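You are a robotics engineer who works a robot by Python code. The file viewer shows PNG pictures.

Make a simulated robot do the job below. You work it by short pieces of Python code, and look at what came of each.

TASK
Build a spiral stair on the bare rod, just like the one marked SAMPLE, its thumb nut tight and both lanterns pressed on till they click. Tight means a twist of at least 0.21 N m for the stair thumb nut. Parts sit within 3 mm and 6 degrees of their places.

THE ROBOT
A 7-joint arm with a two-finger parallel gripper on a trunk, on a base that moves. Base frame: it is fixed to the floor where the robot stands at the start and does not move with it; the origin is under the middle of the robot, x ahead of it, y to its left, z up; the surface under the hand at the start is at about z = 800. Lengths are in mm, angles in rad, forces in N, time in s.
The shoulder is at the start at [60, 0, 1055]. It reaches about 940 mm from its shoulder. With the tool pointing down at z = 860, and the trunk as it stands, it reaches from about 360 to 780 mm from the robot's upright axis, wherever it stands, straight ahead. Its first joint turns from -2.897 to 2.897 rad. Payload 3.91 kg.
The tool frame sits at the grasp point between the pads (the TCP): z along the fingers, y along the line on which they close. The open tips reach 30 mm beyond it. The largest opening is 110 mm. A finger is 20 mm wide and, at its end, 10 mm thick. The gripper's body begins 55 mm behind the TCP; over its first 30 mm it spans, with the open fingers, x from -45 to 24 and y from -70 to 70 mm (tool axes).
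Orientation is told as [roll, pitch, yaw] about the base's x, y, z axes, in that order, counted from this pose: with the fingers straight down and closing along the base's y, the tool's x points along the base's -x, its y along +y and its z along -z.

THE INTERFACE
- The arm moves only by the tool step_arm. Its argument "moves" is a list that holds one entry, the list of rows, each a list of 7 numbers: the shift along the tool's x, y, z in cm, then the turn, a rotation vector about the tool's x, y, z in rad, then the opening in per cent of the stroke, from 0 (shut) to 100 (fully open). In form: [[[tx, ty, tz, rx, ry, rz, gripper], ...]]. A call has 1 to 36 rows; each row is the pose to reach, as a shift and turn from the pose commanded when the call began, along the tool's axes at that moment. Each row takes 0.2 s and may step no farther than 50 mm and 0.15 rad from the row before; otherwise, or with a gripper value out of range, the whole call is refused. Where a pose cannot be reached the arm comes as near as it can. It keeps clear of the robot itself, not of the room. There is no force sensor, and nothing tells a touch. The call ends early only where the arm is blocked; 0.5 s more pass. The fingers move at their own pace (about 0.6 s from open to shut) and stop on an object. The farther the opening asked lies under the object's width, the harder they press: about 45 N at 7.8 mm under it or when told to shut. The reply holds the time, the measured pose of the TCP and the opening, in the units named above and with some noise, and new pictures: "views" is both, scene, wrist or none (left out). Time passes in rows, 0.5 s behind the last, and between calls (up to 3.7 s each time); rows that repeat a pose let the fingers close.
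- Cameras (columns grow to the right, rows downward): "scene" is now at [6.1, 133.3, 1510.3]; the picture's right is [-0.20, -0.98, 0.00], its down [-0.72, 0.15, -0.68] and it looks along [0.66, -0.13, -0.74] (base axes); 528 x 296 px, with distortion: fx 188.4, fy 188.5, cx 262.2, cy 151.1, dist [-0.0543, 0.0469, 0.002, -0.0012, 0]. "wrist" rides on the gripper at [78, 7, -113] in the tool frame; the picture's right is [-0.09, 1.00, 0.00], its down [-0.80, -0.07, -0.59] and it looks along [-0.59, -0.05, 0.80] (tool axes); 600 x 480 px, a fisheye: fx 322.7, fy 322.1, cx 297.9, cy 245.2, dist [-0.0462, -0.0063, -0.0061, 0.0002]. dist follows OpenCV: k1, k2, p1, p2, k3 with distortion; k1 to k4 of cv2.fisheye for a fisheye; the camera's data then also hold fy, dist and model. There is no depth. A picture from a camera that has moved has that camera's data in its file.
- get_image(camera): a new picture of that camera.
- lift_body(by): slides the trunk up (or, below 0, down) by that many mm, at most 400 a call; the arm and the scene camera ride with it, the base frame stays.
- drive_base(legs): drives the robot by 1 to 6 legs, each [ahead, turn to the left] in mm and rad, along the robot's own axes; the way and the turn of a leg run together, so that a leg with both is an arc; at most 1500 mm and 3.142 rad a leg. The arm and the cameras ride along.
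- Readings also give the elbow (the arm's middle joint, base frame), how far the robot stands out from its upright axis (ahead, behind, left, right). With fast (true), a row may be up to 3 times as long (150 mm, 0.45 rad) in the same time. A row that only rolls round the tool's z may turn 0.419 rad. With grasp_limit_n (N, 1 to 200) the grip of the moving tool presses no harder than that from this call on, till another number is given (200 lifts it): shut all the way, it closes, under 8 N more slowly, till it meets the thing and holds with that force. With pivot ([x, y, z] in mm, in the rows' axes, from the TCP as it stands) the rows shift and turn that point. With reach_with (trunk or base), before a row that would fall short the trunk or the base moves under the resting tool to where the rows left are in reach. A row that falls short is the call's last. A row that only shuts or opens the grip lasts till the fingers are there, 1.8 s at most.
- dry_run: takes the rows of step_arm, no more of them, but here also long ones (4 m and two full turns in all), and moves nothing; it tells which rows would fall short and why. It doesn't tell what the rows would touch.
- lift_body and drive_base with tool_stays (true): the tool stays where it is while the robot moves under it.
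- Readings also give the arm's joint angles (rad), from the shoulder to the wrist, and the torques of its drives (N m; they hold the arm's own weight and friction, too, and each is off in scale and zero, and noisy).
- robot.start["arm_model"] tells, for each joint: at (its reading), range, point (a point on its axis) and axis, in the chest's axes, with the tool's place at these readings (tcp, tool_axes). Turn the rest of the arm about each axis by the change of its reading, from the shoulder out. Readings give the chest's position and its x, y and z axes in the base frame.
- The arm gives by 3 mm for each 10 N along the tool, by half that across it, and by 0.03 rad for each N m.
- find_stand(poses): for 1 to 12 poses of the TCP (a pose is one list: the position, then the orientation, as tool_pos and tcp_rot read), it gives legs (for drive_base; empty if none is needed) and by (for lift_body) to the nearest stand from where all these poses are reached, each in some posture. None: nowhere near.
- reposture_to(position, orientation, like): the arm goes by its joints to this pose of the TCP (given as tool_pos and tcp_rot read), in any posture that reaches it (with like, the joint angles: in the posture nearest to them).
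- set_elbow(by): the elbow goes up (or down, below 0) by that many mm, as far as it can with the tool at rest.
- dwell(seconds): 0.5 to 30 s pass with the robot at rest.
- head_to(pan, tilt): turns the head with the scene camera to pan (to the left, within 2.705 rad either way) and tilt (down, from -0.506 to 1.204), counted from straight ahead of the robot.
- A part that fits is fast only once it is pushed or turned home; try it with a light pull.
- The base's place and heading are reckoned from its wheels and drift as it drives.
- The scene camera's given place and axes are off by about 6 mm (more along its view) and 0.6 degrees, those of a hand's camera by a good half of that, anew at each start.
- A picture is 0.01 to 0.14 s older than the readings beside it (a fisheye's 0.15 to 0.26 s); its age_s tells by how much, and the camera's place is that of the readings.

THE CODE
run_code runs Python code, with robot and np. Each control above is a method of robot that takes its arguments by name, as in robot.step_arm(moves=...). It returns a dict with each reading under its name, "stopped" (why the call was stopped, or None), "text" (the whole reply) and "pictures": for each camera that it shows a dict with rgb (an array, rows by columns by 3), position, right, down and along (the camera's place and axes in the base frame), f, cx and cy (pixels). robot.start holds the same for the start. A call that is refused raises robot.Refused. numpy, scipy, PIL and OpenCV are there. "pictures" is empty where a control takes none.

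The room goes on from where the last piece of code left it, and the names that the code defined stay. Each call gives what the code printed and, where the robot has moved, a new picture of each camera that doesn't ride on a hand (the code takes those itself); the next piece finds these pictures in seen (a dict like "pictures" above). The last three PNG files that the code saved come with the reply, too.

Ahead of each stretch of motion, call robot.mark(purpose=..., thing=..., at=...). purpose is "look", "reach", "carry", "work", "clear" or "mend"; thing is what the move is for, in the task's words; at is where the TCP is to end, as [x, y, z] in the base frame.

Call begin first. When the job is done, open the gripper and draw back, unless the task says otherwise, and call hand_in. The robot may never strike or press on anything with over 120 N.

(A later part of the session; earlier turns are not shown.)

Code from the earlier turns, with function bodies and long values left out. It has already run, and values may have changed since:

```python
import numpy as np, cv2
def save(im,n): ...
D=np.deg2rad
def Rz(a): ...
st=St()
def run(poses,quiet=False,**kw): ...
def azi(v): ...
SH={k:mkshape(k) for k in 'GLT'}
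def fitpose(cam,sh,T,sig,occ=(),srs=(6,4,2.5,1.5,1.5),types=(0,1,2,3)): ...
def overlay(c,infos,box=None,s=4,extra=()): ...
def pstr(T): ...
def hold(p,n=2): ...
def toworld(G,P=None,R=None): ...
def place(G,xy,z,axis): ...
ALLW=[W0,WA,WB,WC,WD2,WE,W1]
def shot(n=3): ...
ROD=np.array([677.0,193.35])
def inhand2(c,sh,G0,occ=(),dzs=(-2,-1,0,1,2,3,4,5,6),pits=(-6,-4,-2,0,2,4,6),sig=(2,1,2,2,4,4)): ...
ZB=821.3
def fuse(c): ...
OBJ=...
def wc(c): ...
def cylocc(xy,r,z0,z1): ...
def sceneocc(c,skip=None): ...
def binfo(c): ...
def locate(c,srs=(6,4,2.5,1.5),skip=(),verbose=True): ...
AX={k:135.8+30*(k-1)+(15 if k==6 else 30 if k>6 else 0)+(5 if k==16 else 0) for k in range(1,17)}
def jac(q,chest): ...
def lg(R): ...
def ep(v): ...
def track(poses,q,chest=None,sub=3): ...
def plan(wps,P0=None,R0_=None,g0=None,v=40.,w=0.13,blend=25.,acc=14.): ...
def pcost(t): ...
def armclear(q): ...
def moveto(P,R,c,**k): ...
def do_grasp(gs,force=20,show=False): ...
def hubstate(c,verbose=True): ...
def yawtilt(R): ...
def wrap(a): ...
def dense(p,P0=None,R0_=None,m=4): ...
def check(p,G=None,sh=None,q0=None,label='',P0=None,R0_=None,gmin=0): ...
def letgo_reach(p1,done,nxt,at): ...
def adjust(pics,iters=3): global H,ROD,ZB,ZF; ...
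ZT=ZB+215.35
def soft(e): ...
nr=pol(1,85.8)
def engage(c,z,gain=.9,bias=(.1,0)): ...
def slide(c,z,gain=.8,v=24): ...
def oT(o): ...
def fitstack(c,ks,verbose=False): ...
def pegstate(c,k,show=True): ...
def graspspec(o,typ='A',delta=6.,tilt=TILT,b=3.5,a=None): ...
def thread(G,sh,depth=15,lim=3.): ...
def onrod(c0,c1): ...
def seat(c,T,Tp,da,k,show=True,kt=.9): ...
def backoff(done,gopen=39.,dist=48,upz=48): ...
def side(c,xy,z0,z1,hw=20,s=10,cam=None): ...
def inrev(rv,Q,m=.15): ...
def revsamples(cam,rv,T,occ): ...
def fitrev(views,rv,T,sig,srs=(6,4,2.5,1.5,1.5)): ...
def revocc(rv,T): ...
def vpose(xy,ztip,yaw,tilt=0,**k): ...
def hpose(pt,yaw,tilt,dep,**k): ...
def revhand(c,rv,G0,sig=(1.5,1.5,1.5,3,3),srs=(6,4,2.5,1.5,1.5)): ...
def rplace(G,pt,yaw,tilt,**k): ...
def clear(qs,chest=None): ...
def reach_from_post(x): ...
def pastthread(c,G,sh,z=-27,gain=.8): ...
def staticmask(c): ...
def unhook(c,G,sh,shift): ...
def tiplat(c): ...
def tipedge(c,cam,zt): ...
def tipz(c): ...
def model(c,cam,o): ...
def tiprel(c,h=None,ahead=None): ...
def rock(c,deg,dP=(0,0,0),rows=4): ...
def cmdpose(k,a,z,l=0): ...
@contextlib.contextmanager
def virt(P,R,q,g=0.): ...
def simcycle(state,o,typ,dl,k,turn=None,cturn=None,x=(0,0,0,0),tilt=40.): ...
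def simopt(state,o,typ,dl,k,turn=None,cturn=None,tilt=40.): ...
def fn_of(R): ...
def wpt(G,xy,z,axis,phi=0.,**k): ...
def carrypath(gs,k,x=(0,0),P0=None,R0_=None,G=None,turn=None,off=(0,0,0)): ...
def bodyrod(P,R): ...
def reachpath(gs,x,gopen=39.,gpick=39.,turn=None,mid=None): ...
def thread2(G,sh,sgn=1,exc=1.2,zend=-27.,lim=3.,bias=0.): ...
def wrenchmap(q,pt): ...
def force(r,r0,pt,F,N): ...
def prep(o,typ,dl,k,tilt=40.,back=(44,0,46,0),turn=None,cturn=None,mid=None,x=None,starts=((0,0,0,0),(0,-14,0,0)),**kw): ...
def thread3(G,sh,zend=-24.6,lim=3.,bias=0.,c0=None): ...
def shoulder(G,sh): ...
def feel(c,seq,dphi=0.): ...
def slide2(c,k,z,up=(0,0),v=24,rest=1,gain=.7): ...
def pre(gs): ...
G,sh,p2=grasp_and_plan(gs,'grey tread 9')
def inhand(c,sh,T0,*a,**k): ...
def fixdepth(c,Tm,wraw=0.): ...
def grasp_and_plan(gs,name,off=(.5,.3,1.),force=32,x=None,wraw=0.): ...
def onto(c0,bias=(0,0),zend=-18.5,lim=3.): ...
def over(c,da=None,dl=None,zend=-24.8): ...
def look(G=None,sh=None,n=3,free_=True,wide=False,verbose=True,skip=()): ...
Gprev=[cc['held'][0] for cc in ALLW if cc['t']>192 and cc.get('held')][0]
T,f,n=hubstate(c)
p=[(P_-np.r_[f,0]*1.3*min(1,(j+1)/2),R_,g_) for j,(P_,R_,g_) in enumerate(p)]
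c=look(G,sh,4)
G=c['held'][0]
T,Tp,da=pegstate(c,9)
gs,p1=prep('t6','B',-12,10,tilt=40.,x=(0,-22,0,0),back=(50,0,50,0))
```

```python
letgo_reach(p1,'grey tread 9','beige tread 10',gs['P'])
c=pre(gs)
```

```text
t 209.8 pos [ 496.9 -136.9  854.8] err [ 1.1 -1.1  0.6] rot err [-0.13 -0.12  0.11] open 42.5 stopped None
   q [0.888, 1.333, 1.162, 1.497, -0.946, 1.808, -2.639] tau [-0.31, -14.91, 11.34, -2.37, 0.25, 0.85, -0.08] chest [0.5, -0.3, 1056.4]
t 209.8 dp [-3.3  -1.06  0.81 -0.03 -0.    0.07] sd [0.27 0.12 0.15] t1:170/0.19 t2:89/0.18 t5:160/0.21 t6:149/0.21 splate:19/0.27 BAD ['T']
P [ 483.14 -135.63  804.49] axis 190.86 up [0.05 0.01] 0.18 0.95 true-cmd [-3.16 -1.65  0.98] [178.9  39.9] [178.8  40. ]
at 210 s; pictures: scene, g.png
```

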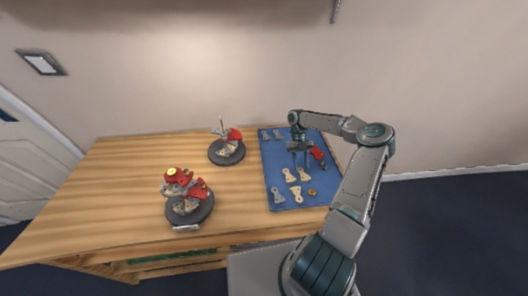

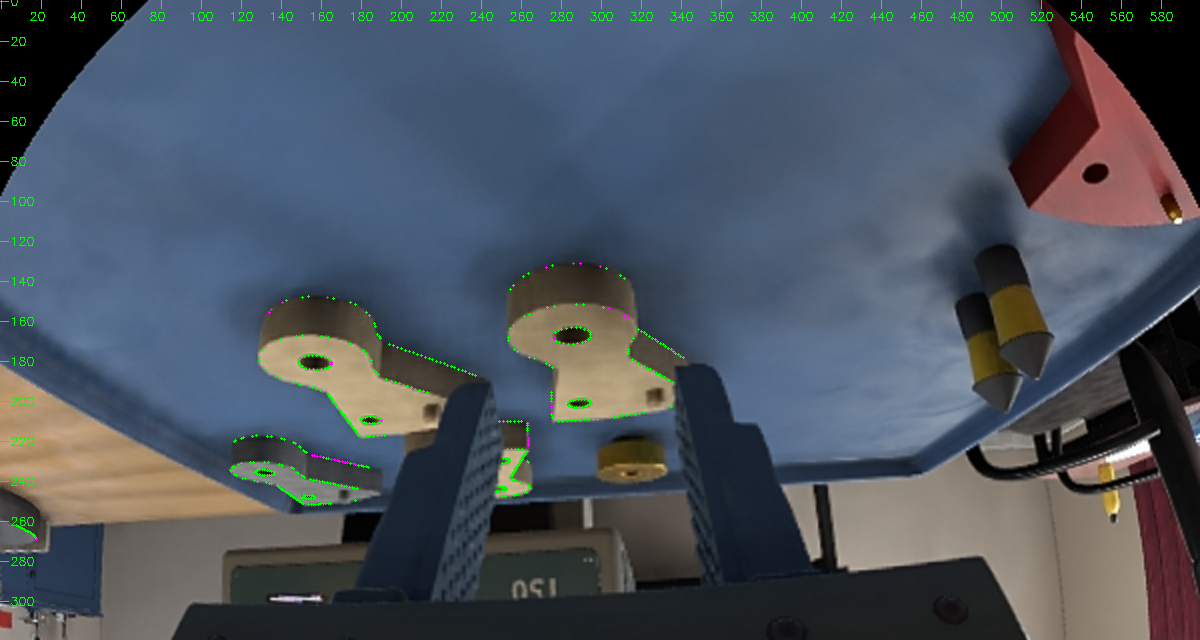

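```python
gs['b']=4.2
G,sh,p2=grasp_and_plan(gs,'beige tread 10',off=(0,1.,1.),wraw=.3)
assert min(st.chk['held-rod'])>=8 and 1<(G[1].T@(np.array([10,0,30.])-G[0]))[2]<5.5
robot.mark(purpose='carry',thing='beige tread 10',at=place(G,ROD,ZB+108,AX[10])[0].tolist())
run(hold(p2,1))
c=look(G,sh,5); G=c['held'][0]; T,f,n=hubstate(c); print('tau',st.last['joint torques'],'raw shift',c['hi'].get('s'))
save(overlay(c,[c['hi']]+binfo(c),box=(0,0,600,320),s=2),'a.png')
```

```text
t 209.8 dp [-3.3  -1.07  0.82 -0.03 -0.    0.07] sd [0.27 0.12 0.15] t1:170/0.20 t2:89/0.19 t5:161/0.21 t6:149/0.20 splate:19/0.28 BAD ['T']
t6 seen P [ 483.16 -135.63  804.5 ] axis 190.87 up [0.05 0.01] map [ 482.68 -135.49  804.28  190.76] 0.17 0.95 true-cmd [-3.16 -1.65  0.98]
opening 30.2
in hand [10.63  0.06 33.94] moved [ 0.56 -0.05  0.77  0.03 -0.12  0.84] fit 0.18 0.97
depth by floor 0.59, by map 0.65 -> 0.43
b [-2.26  0.49  3.56] [10.51  0.03 34.21]
carry 22 rows; end q [ 0.5   0.78  1.05  1.49 -0.27  0.73 -0.71] max step 0.13 ik err 0.4 limit margin 0.17 (j6) {}
     fing-rod . . . . . . . . . . . . . . 94 79 67 48 31 23 17 13
     fing-tray -11 -4 16 38 52 67 81 95 . . . . . . . . . . . . . .
     held-rod . . . . . . . . . . . . . 88 63 39 21 17 18 17 14 12
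     held-tray -11 -8 13 34 49 63 78 92 . . . . . . . . . . . . . .
every row is in reach
t 216.3 pos [ 671.2  181.4 1074.7] err [ 0.9 -1.   0.7] rot err [-0.1  -0.05 -0.09] open 30.2 stopped None
   q [0.503, 0.778, 1.047, 1.485, -0.272, 0.74, -0.71] tau [0.05, -13.32, 9.39, -5.63, 0.31, -0.48, -0.07] chest [0.2, -0.9, 1055.6]
in hand [10.63  0.06 34.35] moved [-0.49  0.17  0.06  0.12 -0.   -0.09] fit 0.22 0.97
t 216.3 dp [-0.14  1.89  0.48 -0.    0.01  0.01] sd [0.21 0.3  0.32] plate:29/0.27 plate:102/0.21 splate:57/0.24 table:120/0.26 table:53/0.12  
hub: ahead 0.52 (sd 0.35) left 0.19 (sd 0.08) z 1041.00 (tip +4.3) axis 75.74 up [1.6  2.95] true-cmd [0.09 1.57 0.96]
tau [0.05, -13.32, 9.39, -5.63, 0.31, -0.48, -0.07] raw shift 0.5672859666853006
at 216 s; pictures: scene, h.png, a.png
```

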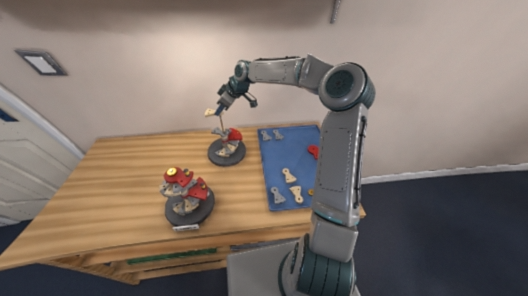

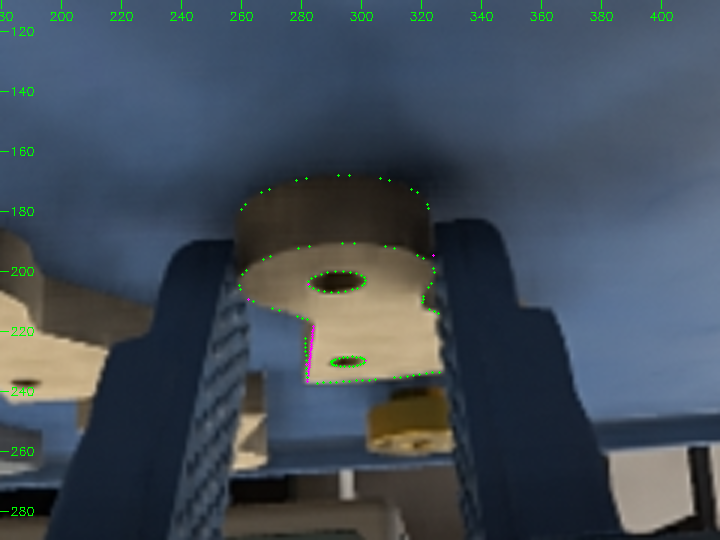

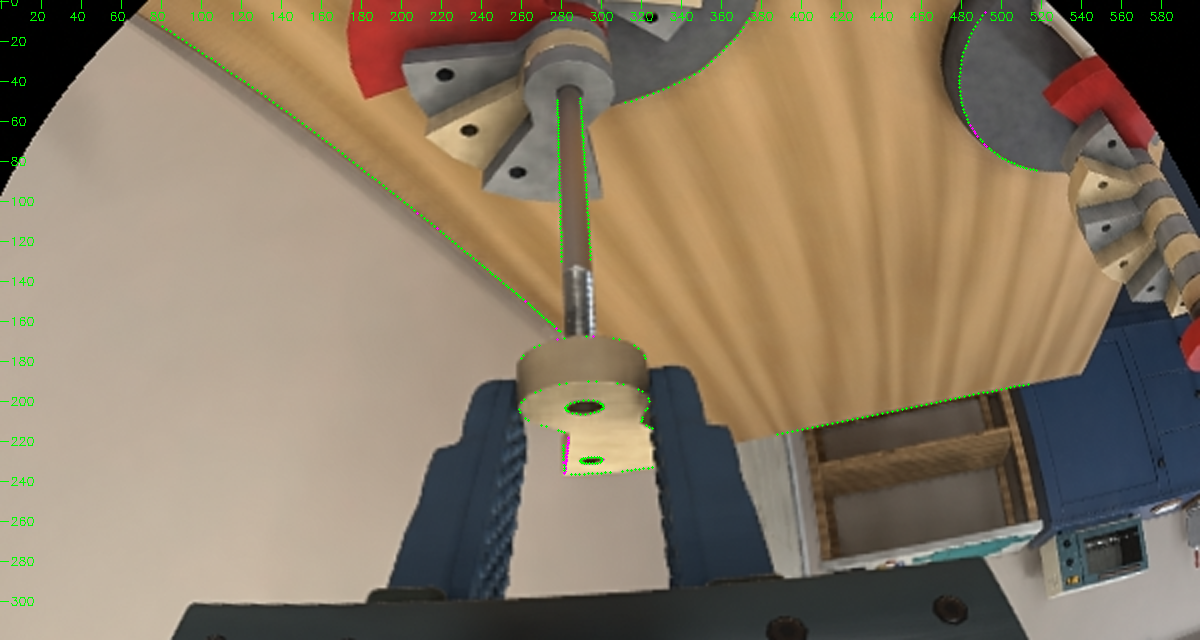

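```python
def lean(c0,exc=2.4,zend=-26.,bias=(0,0),lim=3.):
    G,sh=c0['held']; T,f,n=hubstate(c0,False); h=T[0][2]-ZT
    assert np.linalg.norm(T[0][:2]-ROD)<lim and c0['hi']['inl']>.75 and h>1.5 and np.sqrt(np.diag(c0['cov']))[:3].max()<.55
    e=np.r_[ROD+bias[0]*f+bias[1]*n-T[0][:2],0]; F=np.r_[f,0]; st.r0=st.last; st.exc=exc
    run(hold([(st.P+e+F*exc*k+[0,0,z-h],st.R,st.g) for z,k in ((h-1,0),(.7,0),(-3,0),(-8.5,.4),(-14.5,1),(-19.5,1),(-23,1),(zend,.8))],1),quiet=True)
    return shoulder(G,sh)
c,G,ok=lean(c,bias=(.2,0))
```

```text
hub: ahead 1.44 (sd 0.36) left 0.44 (sd 0.07) z 1012.56 (tip -24.2) axis 74.99 up [1.44 3.14] true-cmd [-0.66  1.2   2.82]
rod above the underside 23.98 lat (np.float64(0.5050490438043399), np.float64(3.9906938778240564))
force (array([-2.5, -0.6,  1.6]), array([ 0.03, -0.07,  0.05,  0.12, -0.11, -0.15, -0.03])) fit 0.92 [10.64  0.03 34.37]
passed
at 218 s; pictures: scene, t.png
```

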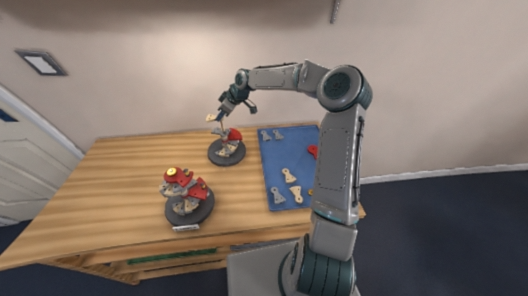

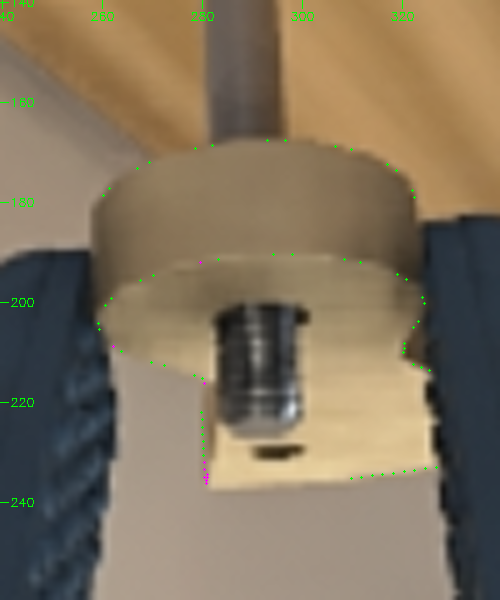

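```python
def down(c,k,name,back=1.2,h=22):
    G,sh=c['held']; T,f,n=hubstate(c,False)
    p=slide2(c,k,ZB+12*(k-1)+1+h); p=[(P_-np.r_[f,0]*back*min(1,(j+1)/2),R_,g_) for j,(P_,R_,g_) in enumerate(p)]; check(p,G,None,label='slide')
    assert min(st.chk['body-rod'])>3
    robot.mark(purpose='carry',thing=name,at=(p[-1][0]+[0,0,-h]).tolist())
    run(p,quiet=True)
    c=look(G,sh,4); print('tau',st.last['joint torques']); return (c,)+pegstate(c,k)
def keepyaw(c,Gk):
    """the rod hides the wedge: keep the turn about the hub as measured before threading"""
    G,sh=c['held']; v=lg(Gk[1].T@G[1]); v[2]=0; c['held']=((G[0],Gk[1]@ep(v)),sh); return c['held'][0]
Gfree=[cc['held'][0] for cc in ALLW if abs(cc['t']-216.3)<.1 and cc.get('held')][-1]
G=keepyaw(c,Gfree); st.Gref=(st.Gref[0]-.5*st.Gref[1],st.Gref[1])
c,T,Tp,da=down(c,10,'beige tread 10')
G=keepyaw(c,Gfree); T,Tp,da=pegstate(c,10,show=False)
```

```text
slide 8 rows; end q [ 0.52  0.91  1.01  1.61 -0.31  0.5  -0.77] max step 0.03 ik err 0.0 limit margin 0.95 (j4) {}
     fing-rod 11 11 10 10 10 10 10 10
     fing-stack 77 74 68 53 36 27 23 23
     body-rod 64 62 59 47 33 24 21 21
in hand [10.87  0.05 33.87] moved [-0.69  0.18  0.33 -0.08  0.05 -0.69] fit 0.2 0.83
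t 219.9 dp [-0.55  2.4   1.36  0.02 -0.08  0.01] sd [0.19 0.29 0.19] plate:47/0.21 plate:44/0.23 splate:60/0.18 table:53/0.22 table:52/0.26  
tau [-0.78, -12.4, 8.24, -3.55, 0.11, 0.49, -0.01]
hub: ahead 0.41 (sd 0.34) left 0.41 (sd 0.06) z 951.68 (tip -85.1) axis 74.99 up [-0.39 -0.07] true-cmd [-0.35  2.76  1.82]
s9 P [675.97 194.19 918.4 ] axis 46.03 up [0.28 2.14] dz 1.02 dang 0.23 134 0.91
s8 P [676.1  194.18 906.55] axis 15.80 up [0.72 1.68] dz 1.17 dang -0.00 129 0.97
s7 P [676.16 193.77 894.66] axis 345.87 up [0.99 2.06] dz 1.28 dang 0.07 131 0.98
peg-hole: turn 0.65 deg, radial 0.32, gap 21.3 nominal turn 0.81 peg base z -0.60
hub: ahead 0.41 (sd 0.34) left 0.41 (sd 0.06) z 951.68 (tip -85.1) axis 75.68 up [-0.39 -0.07] true-cmd [-0.35  2.76  1.82]
s9 P [676.03 194.31 918.32] axis 45.99 up [0.24 2.13] dz 0.94 dang 0.19 136 0.92
s8 P [676.12 194.23 906.48] axis 15.75 up [0.65 1.68] dz 1.10 dang -0.05 131 0.97
s7 P [676.18 193.79 894.6 ] axis 345.78 up [0.99 2.22] dz 1.22 dang -0.02 131 0.98
peg-hole: turn -0.07 deg, radial 0.45, gap 21.4 nominal turn 0.12 peg base z -0.66
at 220 s; pictures: scene, a.png
```

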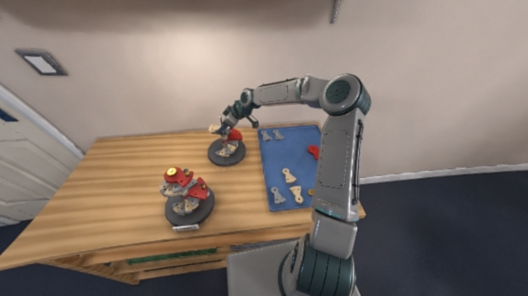

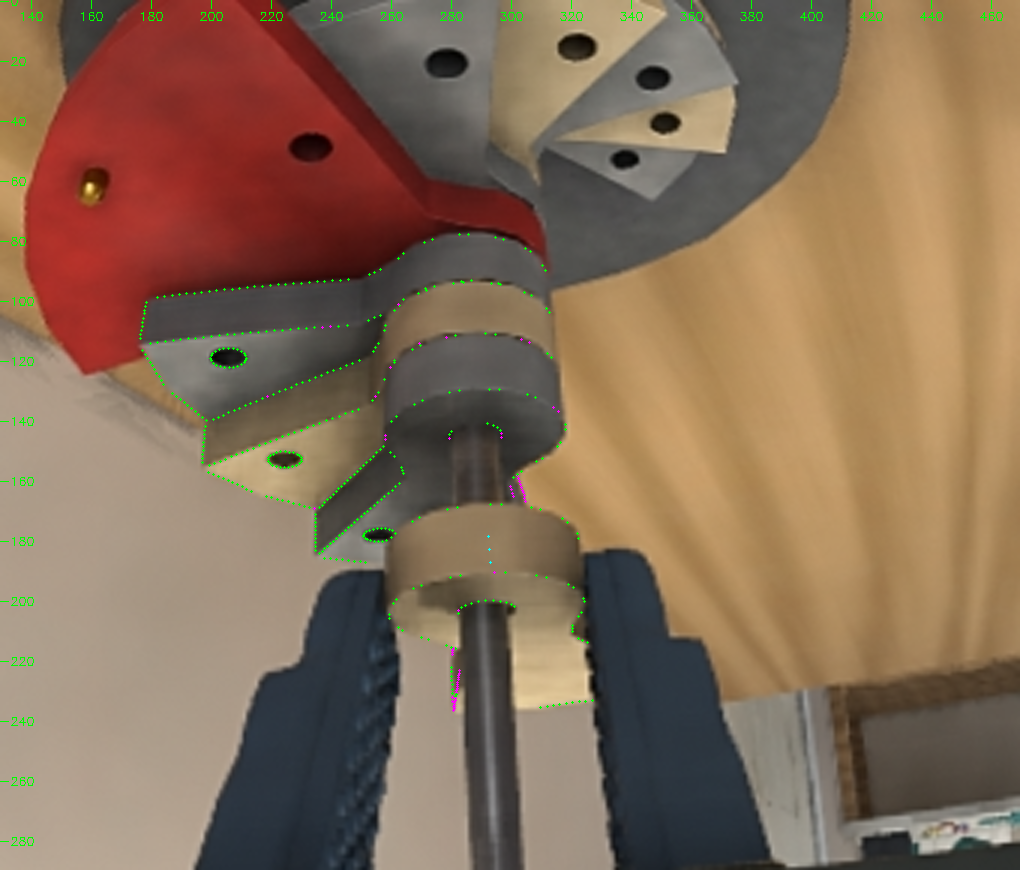

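```python
c2=seat(c,T,Tp,da,10,kt=.8); OBJ['s10']['x'][3]=75.9
print(st.last['joint angles'])
gs,p1=prep('t1','B',-18,11,tilt=40.,x=(0,-12,0,0),back=(48,0,48,0),gpick=33.,shift=np.r_[-.4*nr,0])
```

```text
s9 P [676.02 193.98 917.82] axis 45.90 up [0.73 3.16] dz 0.44 dang 0.10 28 0.61
seated (b 3.5) P [675.7  194.56 930.6 ] axis 75.20 up [-0.62 -0.14] gap at hub 0.27, hole-peg [ 0.18 -0.48  2.22] moved in hand [ 0.01  0.04  0.18 -0.44 -1.87 -0.8 ] 0.88 tau [-0.08, -13.16, 7.33, -4.14, 0.06, 0.19, -0.03]
good
[0.49, 0.918, 0.962, 1.614, -0.326, 0.489, -0.77]
reach 23 rows; end q [ 0.83  1.24  1.17  1.91 -0.76  1.49 -2.23] max step 0.10 ik err 0.2 limit margin 0.49 (j6) {'wrist-rod': (49, 0)}
     fing-rod 16 16 16 20 33 43 53 65 80 97 . . . . . . . . . . . . .
     fing-stack 4 4 6 23 45 54 56 61 66 73 84 94 . . . . . . . . . . .
     fing-tray . . . . . . . . . . . . 95 86 77 68 59 50 42 35 24 9 2
     body-rod 9 10 18 39 63 77 82 89 95 97 . . . . . . . . . . . . .
every row is in reach
carry 18 rows; end q [ 0.45  0.96  1.13  1.23 -0.27  1.1  -1.13] max step 0.10 ik err 0.2 limit margin 0.49 (j6) {}
     fing-rod . . . . . . . . . . . 75 57 36 24 22 17 13
     fing-tray -11 -4 17 41 61 81 . . . . . . . . . . . .
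     held-rod . . . . . . . . . . . 87 64 36 18 17 14 12
     held-tray -11 -7 13 38 58 77 97 . . . . . . . . . . .
down 6 rows; end q [ 0.49  1.1   1.1   1.35 -0.3   0.9  -1.21] max step 0.06 ik err 0.1 limit margin 0.92 (j6) {'wrist-rod': (54, 5)}
     fing-rod 11 11 11 11 11 11
     fing-stack 92 75 49 25 8 2
     body-rod 85 72 50 29 17 13
at 221 s; pictures: scene, b.png
```

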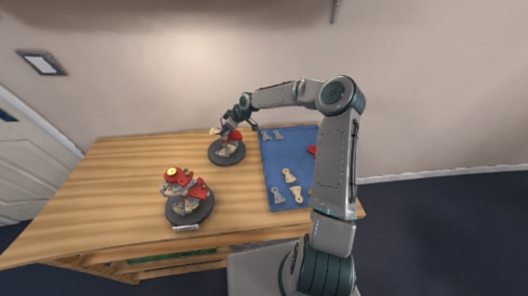

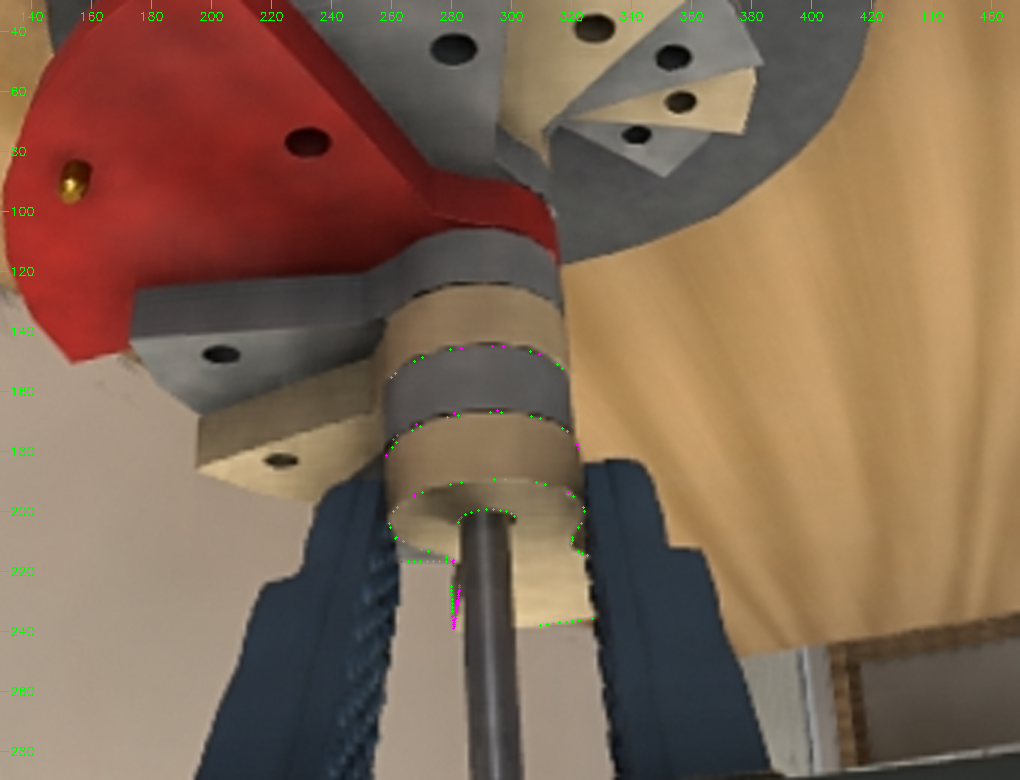

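```python
robot.mark(purpose='clear',thing='beige tread 10',at=st.P.tolist())
run([(st.P,st.R,39.)]*2,quiet=True)
c3=look(n=5,verbose=True); T10=oT('s10')
occ=sceneocc(c3,'s10')
T_,i=fitpose(wc(c3),sh,T10,[.4,.4,.8,2,2,1.5],occ,srs=(5,3,2,1.5)); print(pstr(T_),i['n'],i['inl'],'dz',T_[0][2]-ZB-108)
fs=fitstack(c3,[9,8,7],True)
save(overlay(c3,[i]+[v[1] for v in fs.values()],box=(180,100,380,260),s=5),'b.png')
save(overlay(c2,[],box=(180,100,380,260),s=5),'a.png')
```

```text
t 222.3 dp [-0.08  2.46  0.11  0.01 -0.06  0.07] sd [0.16 0.26 0.17] plate:58/0.20 plate:36/0.25 splate:62/0.24 table:81/0.16 table:43/0.16  
P [675.82 194.6  929.95] axis 75.43 up [0.64 2.09] 110 0.92 dz 0.5739337526362078
s9 P [675.67 194.13 918.4 ] axis 45.46 up [0.92 2.56] dz 1.02 dang -0.34 78 0.92
s8 P [676.17 194.15 906.02] axis 15.78 up [0.82 1.59] dz 0.64 dang -0.02 119 1.0
s7 P [675.98 193.73 894.28] axis 345.29 up [1.19 1.88] dz 0.90 dang -0.51 134 0.93
at 222 s; pictures: scene, b.png, a.png
```

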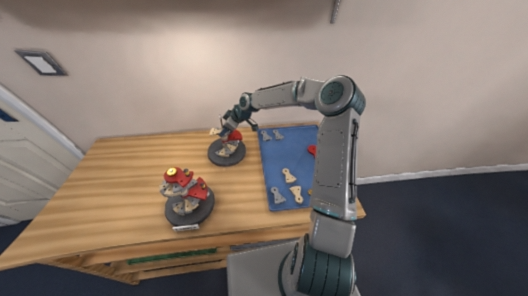

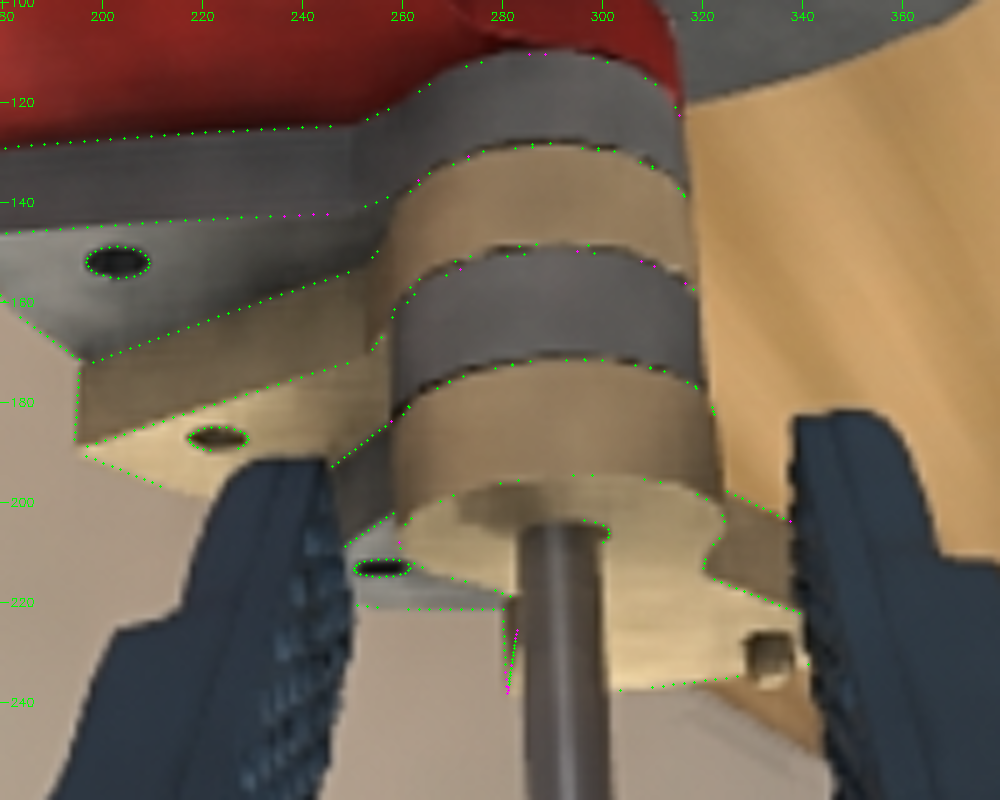

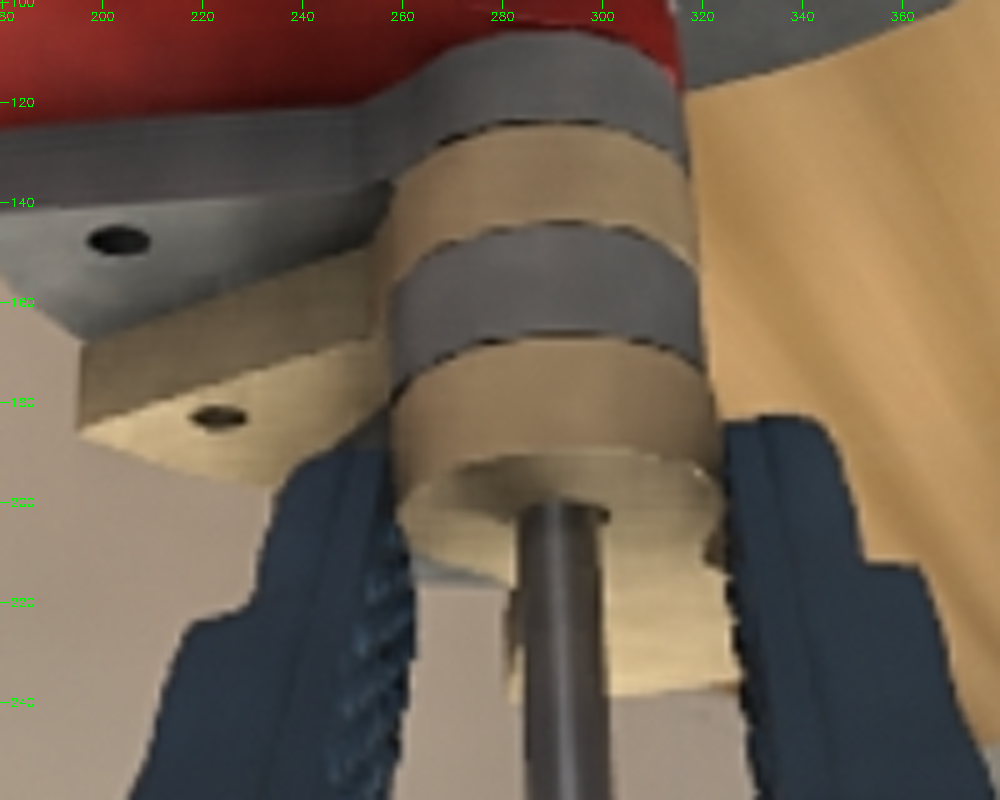

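```python
OBJ['s10']['x']=np.r_[T_[0][:2],930.2,75.6]; OBJ['s10']['up']=np.array([.7,2.2])
robot.mark(purpose='reach',thing='grey tread 11',at=gs['P'].tolist()); run(p1[1:])
c=pre(gs)
```

```text
t 227.4 pos [412.3   5.  855.5] err [-0.2 -1.2  1.3] rot err [-0.1  -0.05  0.35] open 36.3 stopped None
   q [0.836, 1.25, 1.178, 1.904, -0.766, 1.499, -2.231] tau [-0.37, -12.41, 11.34, -2.0, 0.5, 0.71, -0.02] chest [0.3, -1.0, 1055.8]
t 227.4 dp [-3.89 -0.03 -1.14  0.   -0.02  0.02] sd [0.13 0.08 0.09] t1:158/0.22 t2:213/0.14 t5:178/0.20 splate:29/0.42  
P [399.95   7.91 804.39] axis 190.99 up [ 0.01 -0.  ] 0.16 0.97 true-cmd [-4.48 -0.52 -0.4 ] [173.1  39.9] [172.8  40. ]
at 227 s; pictures: scene, g.png
```

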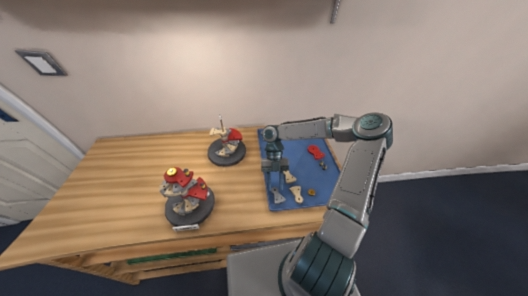

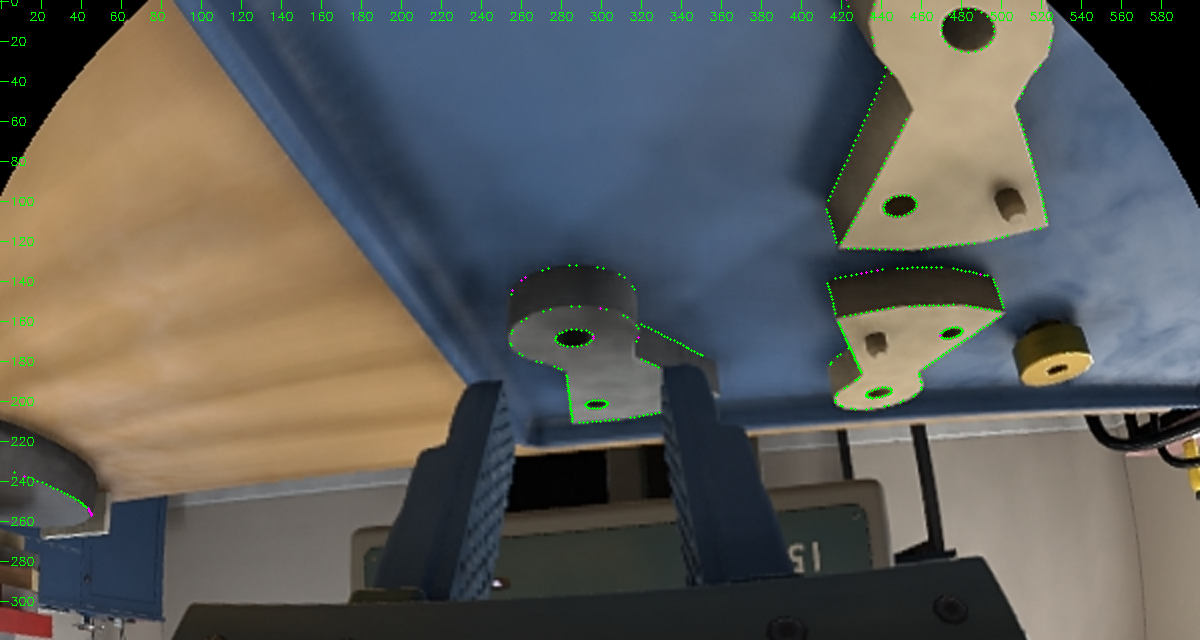

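```python
def carry(gs,G,sh,p2,name):
    assert min(st.chk['held-rod'])>=8 and .5<(G[1].T@(np.array([10,0,30.])-G[0]))[2]<6
    k=gs['k']; robot.mark(purpose='carry',thing=name,at=place(G,ROD,ZB+12*(k-1),AX[k])[0].tolist())
    run(hold(p2,1))
    c=look(G,sh,5); G=c['held'][0]; T,f,n=hubstate(c); print('tau',st.last['joint torques'],'raw shift',c['hi'].get('s'))
    save(overlay(c,[c['hi']]+binfo(c),box=(0,0,600,320),s=2),'a.png'); return c,G
gs['b']=4.0
G,sh,p2=grasp_and_plan(gs,'grey tread 11',off=(-.3,1.5,1.),wraw=.6)
c,G=carry(gs,G,sh,p2,'grey tread 11'); Gfree=G
```

```text
t 227.4 dp [-3.89 -0.03 -1.15  0.   -0.02  0.02] sd [0.13 0.08 0.09] t1:158/0.23 t2:213/0.14 t5:178/0.20 splate:29/0.40  
t1 seen P [399.91   7.92 804.38] axis 190.97 up [0.01 0.  ] map [399.49   7.81 804.28 190.82] 0.15 0.96 true-cmd [-4.49 -0.52 -0.41]
opening 30.5
in hand [10.48  0.21 34.37] moved [1.06 0.3  0.35 0.18 0.02 0.16] fit 0.17 0.95
depth by floor 0.21, by map 0.67 -> 0.18
b [-2.68  0.69  3.79] [10.32  0.2  34.68]
carry 18 rows; end q [ 0.46  0.96  1.14  1.24 -0.27  1.09 -1.12] max step 0.10 ik err 0.2 limit margin 0.47 (j6) {}
     fing-rod . . . . . . . . . . 98 75 57 38 25 23 17 14
     fing-tray -11 -3 18 42 62 81 . . . . . . . . . . . .
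     held-rod . . . . . . . . . . . 87 64 36 18 17 14 11
     held-tray -11 -7 14 38 58 78 97 . . . . . . . . . . .
every row is in reach
t 233.2 pos [ 675.9  179.4 1073.6] err [ 0.3 -0.7 -0.6] rot err [-0.18  0.21  0.22] open 30.5 stopped None
   q [0.456, 0.962, 1.134, 1.225, -0.272, 1.107, -1.127] tau [0.23, -14.88, 10.12, -4.68, 0.43, -0.41, -0.07] chest [0.4, -0.8, 1055.7]
in hand [10.37  0.17 34.74] moved [ 0.   -0.04 -0.09 -0.11 -0.04  0.04] fit 0.14 0.97
t 233.2 dp [-0.73  1.48  1.34  0.01  0.09  0.17] sd [0.09 0.38 0.32] plate:31/0.18 plate:86/0.17 splate:109/0.20 table:150/0.40 table:16/0.13  
hub: ahead 0.08 (sd 0.37) left 0.49 (sd 0.07) z 1041.24 (tip +4.5) axis 106.28 up [0.34 3.34] true-cmd [-0.55  1.66  1.12]
tau [0.23, -14.88, 10.12, -4.68, 0.43, -0.41, -0.07] raw shift -0.013210179722955268
at 233 s; pictures: scene, h.png, a.png
```

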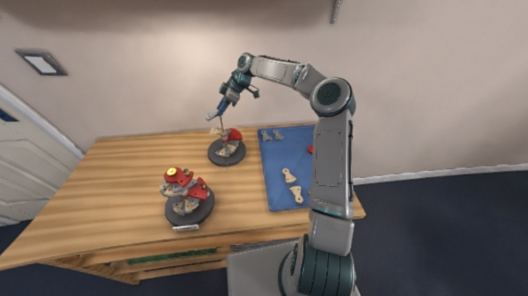

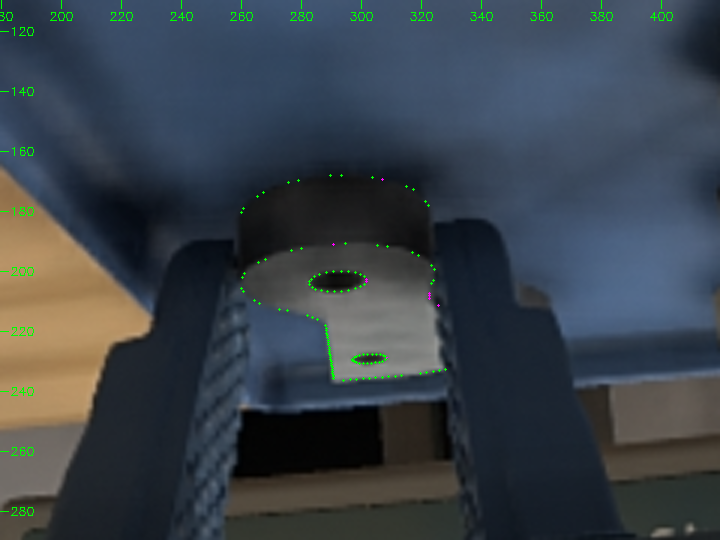

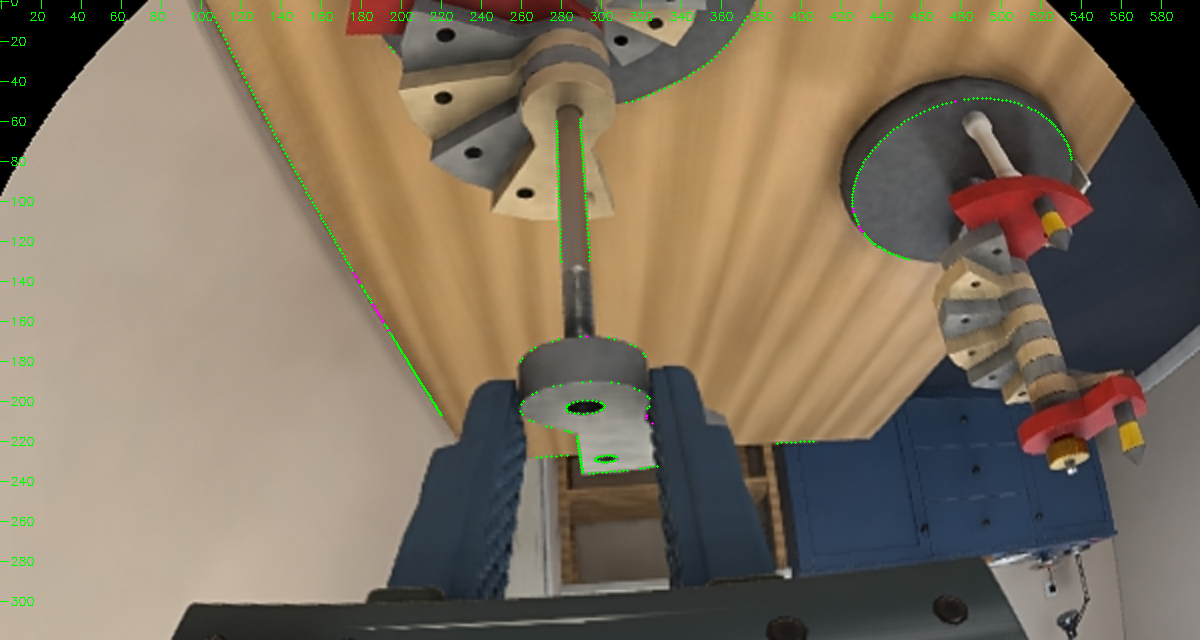

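```python
c,G,ok=lean(c,exc=2.2,bias=(.1,-.3))
```

```text
hub: ahead 0.11 (sd 0.38) left -0.09 (sd 0.06) z 1011.65 (tip -25.1) axis 104.99 up [0.45 2.79] true-cmd [-0.8  -0.02  1.95]
rod above the underside 24.68 lat (np.float64(-0.10891168819278427), np.float64(3.7660988615543864))
force (array([-3.3,  1.2,  1.2]), array([-0.18,  0.03, -0.04, -0.25, -0.1 ,  0.37, -0.05])) fit 0.93 [10.3   0.23 34.65]
passed
at 235 s; pictures: scene, t.png
```

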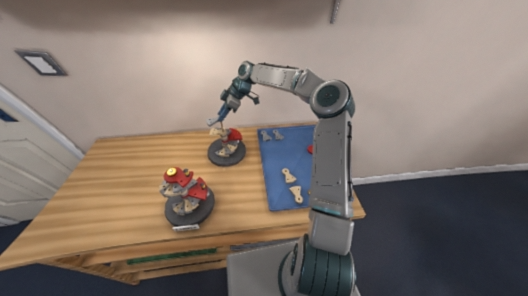

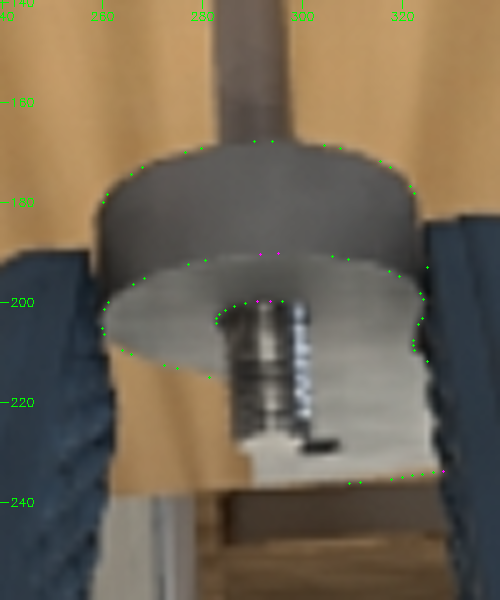

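```python
def down(c,k,name,back=1.2,h=20,kt=.8,Gk=None):
    G,sh=c['held']
    if Gk is not None: G=keepyaw(c,Gk)
    T,f,n=hubstate(c,False)
    p=slide2(c,k,ZB+12*(k-1)+1+h,up=D(np.array(OBJ['s%d'%(k-1)]['up']))*kt); p=[(P_-np.r_[f,0]*back*min(1,(j+1)/2),R_,g_) for j,(P_,R_,g_) in enumerate(p)]; check(p,G,None,label='slide')
    assert min(st.chk['body-rod'])>3
    robot.mark(purpose='carry',thing=name,at=(p[-1][0]+[0,0,-h]).tolist())
    run(p,quiet=True)
    c=look(G,sh,4); print('tau',st.last['joint torques'])
    if Gk is not None: keepyaw(c,Gk)
    return (c,)+pegstate(c,k)
c,T,Tp,da=down(c,11,'grey tread 11',back=1.8,Gk=Gfree); G=c['held'][0]
```

```text
slide 7 rows; end q [ 0.48  1.05  1.09  1.34 -0.3   0.94 -1.17] max step 0.02 ik err 0.0 limit margin 0.98 (j6) {}
     fing-rod 10 10 10 10 10 10 10
     fing-stack 65 58 47 34 25 22 22
in hand [10.38  0.1  34.75] moved [-0.24 -0.04 -0.03 -0.19  0.75 -1.67] fit 0.14 0.97
t 236.7 dp [-1.83  2.12  1.41  0.03 -0.    0.1 ] sd [0.08 0.34 0.21] plate:47/0.28 plate:40/0.25 splate:110/0.18 table:122/0.27 table:23/0.16  
tau [-0.43, -15.15, 11.36, -4.88, 0.47, -0.14, -0.06]
hub: ahead -0.40 (sd 0.34) left 0.52 (sd 0.07) z 961.42 (tip -75.3) axis 105.59 up [-0.11  2.31] true-cmd [-1.62  1.45  1.09]
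s10 P [675.56 194.66 929.25] axis 75.66 up [0.44 2.15] dz -0.13 dang -0.14 92 0.99
s9 P [675.7  193.49 917.85] axis 46.00 up [0.61 2.8 ] dz 0.47 dang 0.20 136 0.92
s8 P [675.95 193.58 905.69] axis 16.09 up [1.09 2.08] dz 0.31 dang 0.29 127 1.0
peg-hole: turn -0.47 deg, radial 1.51, gap 20.2 nominal turn 0.21 peg base z -1.86
at 237 s; pictures: scene, a.png
```

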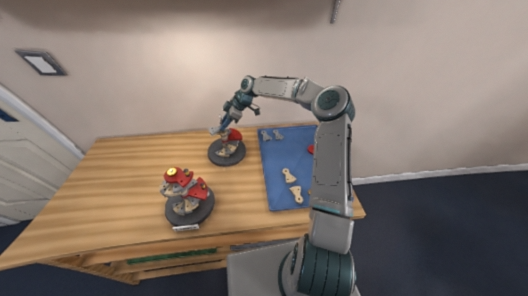

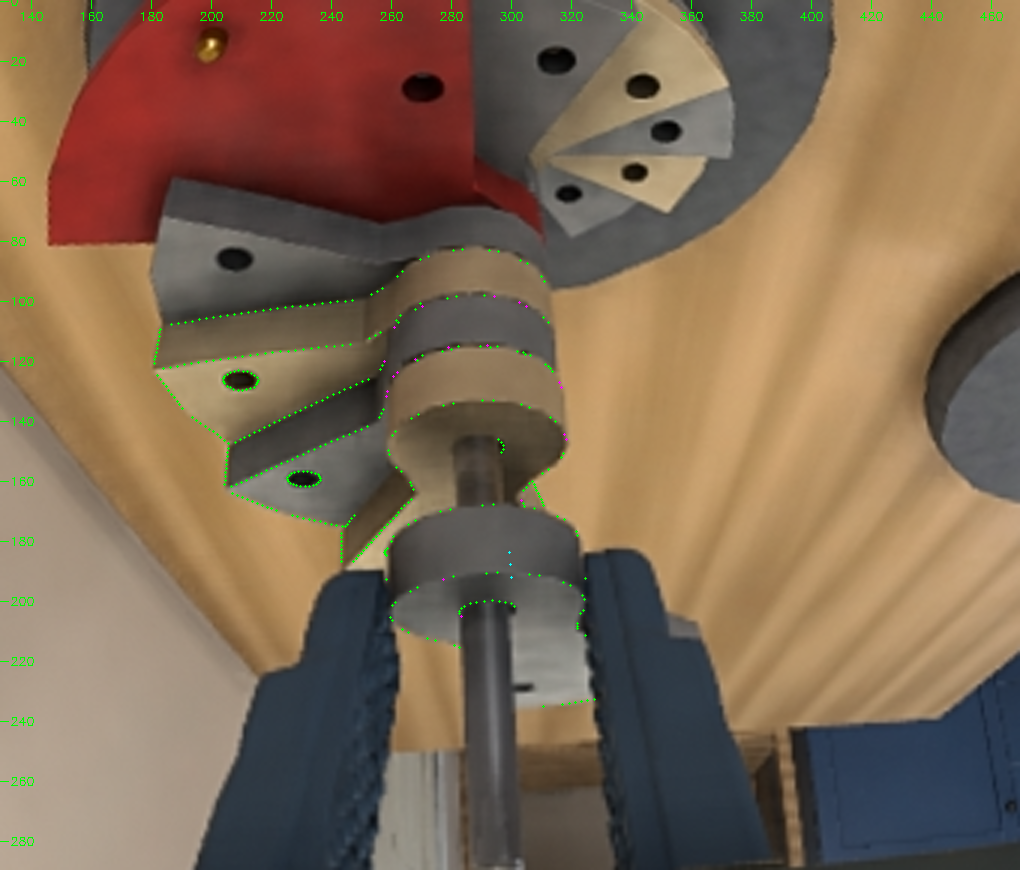

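```python
def seat(c,T,Tp,da,k,show=True,kt=.9,Gk=None):
    G,sh=c['held']; axp=azi(Tp[1][:,0])+AX[k]-AX[k-1]; ax=axp+np.clip(wrap(AX[k]-axp),-.5,.5); up=Tp[1][:2,2]*kt
    Rt=ep(np.r_[-up[1],up[0],0])@Rz(D(ax)); b=(G[1].T@(np.array([10,0,30.])-G[0]))[2]; gap=max(.1,.4-b)
    top=Tp[0]+Tp[1]@[0,0,12]; Pt=np.r_[ROD+.5*(top[:2]+up*6-ROD)-up*6,top[2]+gap]
    R=Rt@G[1].T; w=moveto(Pt-R@G[0],R,c); h=T[0][2]-Pt[2]
    run(hold(plan([dict(P=w['P']+[0,0,min(9,h*.7)],R=w['R'],v=14,b=2),dict(P=w['P'],v=4.5)],acc=8),1),quiet=True)
    c2=look(G,sh,4,free_=False,verbose=False)
    if Gk is not None: keepyaw(c2,Gk)
    T2,f,n=hubstate(c2,False); i=c2['hi']; mv=np.r_[G[1].T@(c2['held'][0][0]-G[0]),np.rad2deg(lg(G[1].T@c2['held'][0][1]))]
    sv=dict(OBJ['s%d'%(k-1)]); fs=fitstack(c2,[k-1],True); OBJ['s%d'%(k-1)]=sv; Tq=fs[k-1][0] if k-1 in fs and fs[k-1][1]['n']>60 and fs[k-1][1]['inl']>.8 else Tp
    pg=Tq[0]+Tq[1]@np.r_[SH[OBJ['s%d'%(k-1)]['sh']]['peg'],12]; hl=T2[0]+T2[1]@np.r_[sh['holes'][1][0],0]
    print('seated (b %.1f)'%b,pstr(T2),'gap at hub %.2f, hole-peg'%(T2[0][2]-Tq[0][2]-12),(hl-pg).round(2),'moved in hand',mv.round(2),i['inl'],'tau',st.last['joint torques'])
    if show: save(overlay(c2,[i]+[v[1] for v in fs.values()],box=(160,60,440,280),s=3),'b.png')
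    OBJ['s%d'%k]=dict(sh=sh['kind'],x=np.r_[T2[0][:2],top[2]+.1,azi(T2[1][:,0])%360],tray=False,t0=st.last['t']+.1,t1=1e9,lev=k-1,up=np.rad2deg(Tp[1][:2,2]))
    c2['good']=(hl-pg)[2]<gap+1.5 and np.linalg.norm((hl-pg)[:2])<1.6 and abs(mv[4])<1.3 and abs(mv[3])<1.3; print('good' if c2['good'] else 'CHECK')
    return c2
Tp=(np.array([675.65,194.1,929.75]),Tp[1])
c2=seat(c,T,Tp,da,11,kt=1.,Gk=Gfree)
gs,p1=prep('t5','B',-15,12,tilt=36.,x=(0,-5,0,0),back=(44,0,44,0))
```

```text
s10 P [676.15 194.42 929.57] axis 75.98 up [1.22 2.26] dz 0.19 dang 0.18 36 0.97
seated (b 3.9) P [675.46 194.06 942.29] axis 105.66 up [0.4  0.85] gap at hub 0.54, hole-peg [-0.27 -0.46  1.59] moved in hand [ 0.02  0.07  0.13 -0.38 -1.19 -0.  ] 0.98 tau [-0.57, -14.11, 11.03, -4.05, 0.4, -0.58, -0.13]
good
reach 20 rows; end q [ 0.81  1.26  1.13  1.59 -0.85  1.64 -2.5 ] max step 0.11 ik err 0.2 limit margin 0.33 (j6) {'wrist-rod': (53, 0)}
     fing-rod 15 15 16 19 32 42 54 70 89 . . . . . . . . . . .
     fing-stack 2 3 6 22 43 49 51 60 60 66 79 97 . . . . . . . .
     fing-tray . . . . . . . . . . . 91 79 67 55 44 35 23 8 2
     body-rod 13 14 24 45 68 79 85 95 . . . . . . . . . . . .
every row is in reach
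carry 16 rows; end q [ 0.19  1.14  1.15  0.72 -0.41  1.67 -1.6 ] max step 0.12 ik err 0.2 limit margin 0.31 (j6) {'arm-wall': (55, 14)}
     fing-rod . . . . . . . . . 78 54 31 22 21 17 13
     fing-tray -11 -4 16 42 68 92 . . . . . . . . . .
     held-rod . . . . . . . . . 90 62 34 18 17 14 12
     held-tray -10 -8 13 39 64 89 . . . . . . . . . .
down 6 rows; end q [ 0.26  1.24  1.14  0.86 -0.41  1.52 -1.65] max step 0.05 ik err 0.1 limit margin 0.34 (j6) {'arm-wall': (48, 5), 'wrist-rod': (55, 5)}
     fing-rod 11 11 11 11 11 11
     fing-stack 81 67 43 22 8 3
     body-rod 86 74 54 34 23 19
at 238 s; pictures: scene, b.png
```

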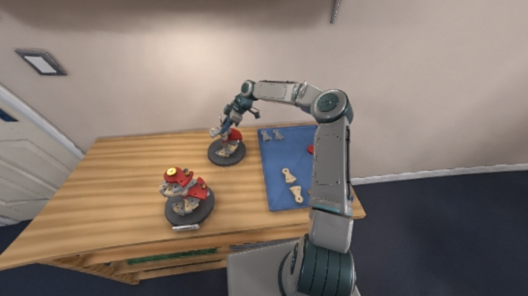

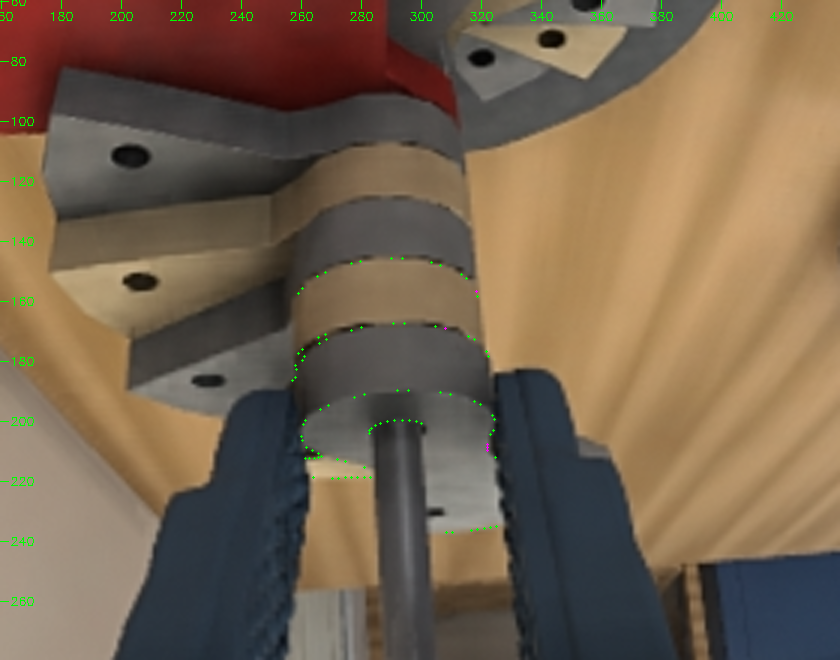

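```python
def release(k,name,g=39.):
    robot.mark(purpose='clear',thing=name,at=st.P.tolist())
    run([(st.P,st.R,g)]*2,quiet=True); st.Gref=None
    c3=look(n=5,verbose=True); o='s%d'%k; sh=SH[OBJ[o]['sh']]
    T_,i=fitpose(wc(c3),sh,oT(o),[.3,.3,.8,2,2,1.],sceneocc(c3,o),srs=(5,3,2,1.5)); print(o,pstr(T_),i['n'],i['inl'],'dz %.2f'%(T_[0][2]-ZB-12*(k-1)))
    fs=fitstack(c3,[k-1,k-2],True)
    if k-1 in fs:
        Tq=fs[k-1][0]; pg=Tq[0]+Tq[1]@np.r_[SH[OBJ['s%d'%(k-1)]['sh']]['peg'],12]; hl=T_[0]+T_[1]@np.r_[sh['holes'][1][0],0]; print('hole-peg',(hl-pg).round(2))
    if i['inl']>.8: OBJ[o]['x']=np.r_[T_[0],azi(T_[1][:,0])%360]; OBJ[o]['up']=np.rad2deg(T_[1][:2,2])
    save(overlay(c3,[i]+[v[1] for v in fs.values()],box=(160,60,440,280),s=3.5),'b.png'); return c3
c3=release(11,'grey tread 11')
```

```text
t 238.7 dp [-1.27  1.91 -1.08  0.02  0.06  0.08] sd [0.07 0.33 0.17] plate:53/0.27 plate:36/0.22 splate:110/0.26 table:110/0.14 table:23/0.30  
s11 P [675.63 193.98 941.56] axis 105.41 up [0.55 2.32] 90 0.96 dz 0.18
s10 P [675.97 194.29 929.35] axis 76.16 up [0.71 2.11] dz -0.03 dang 0.36 73 0.97
s9 P [675.86 193.09 917.99] axis 46.36 up [0.49 3.16] dz 0.61 dang 0.56 109 0.94
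hole-peg [ 0.12 -0.75  0.04]
at 239 s; pictures: scene, b.png
```

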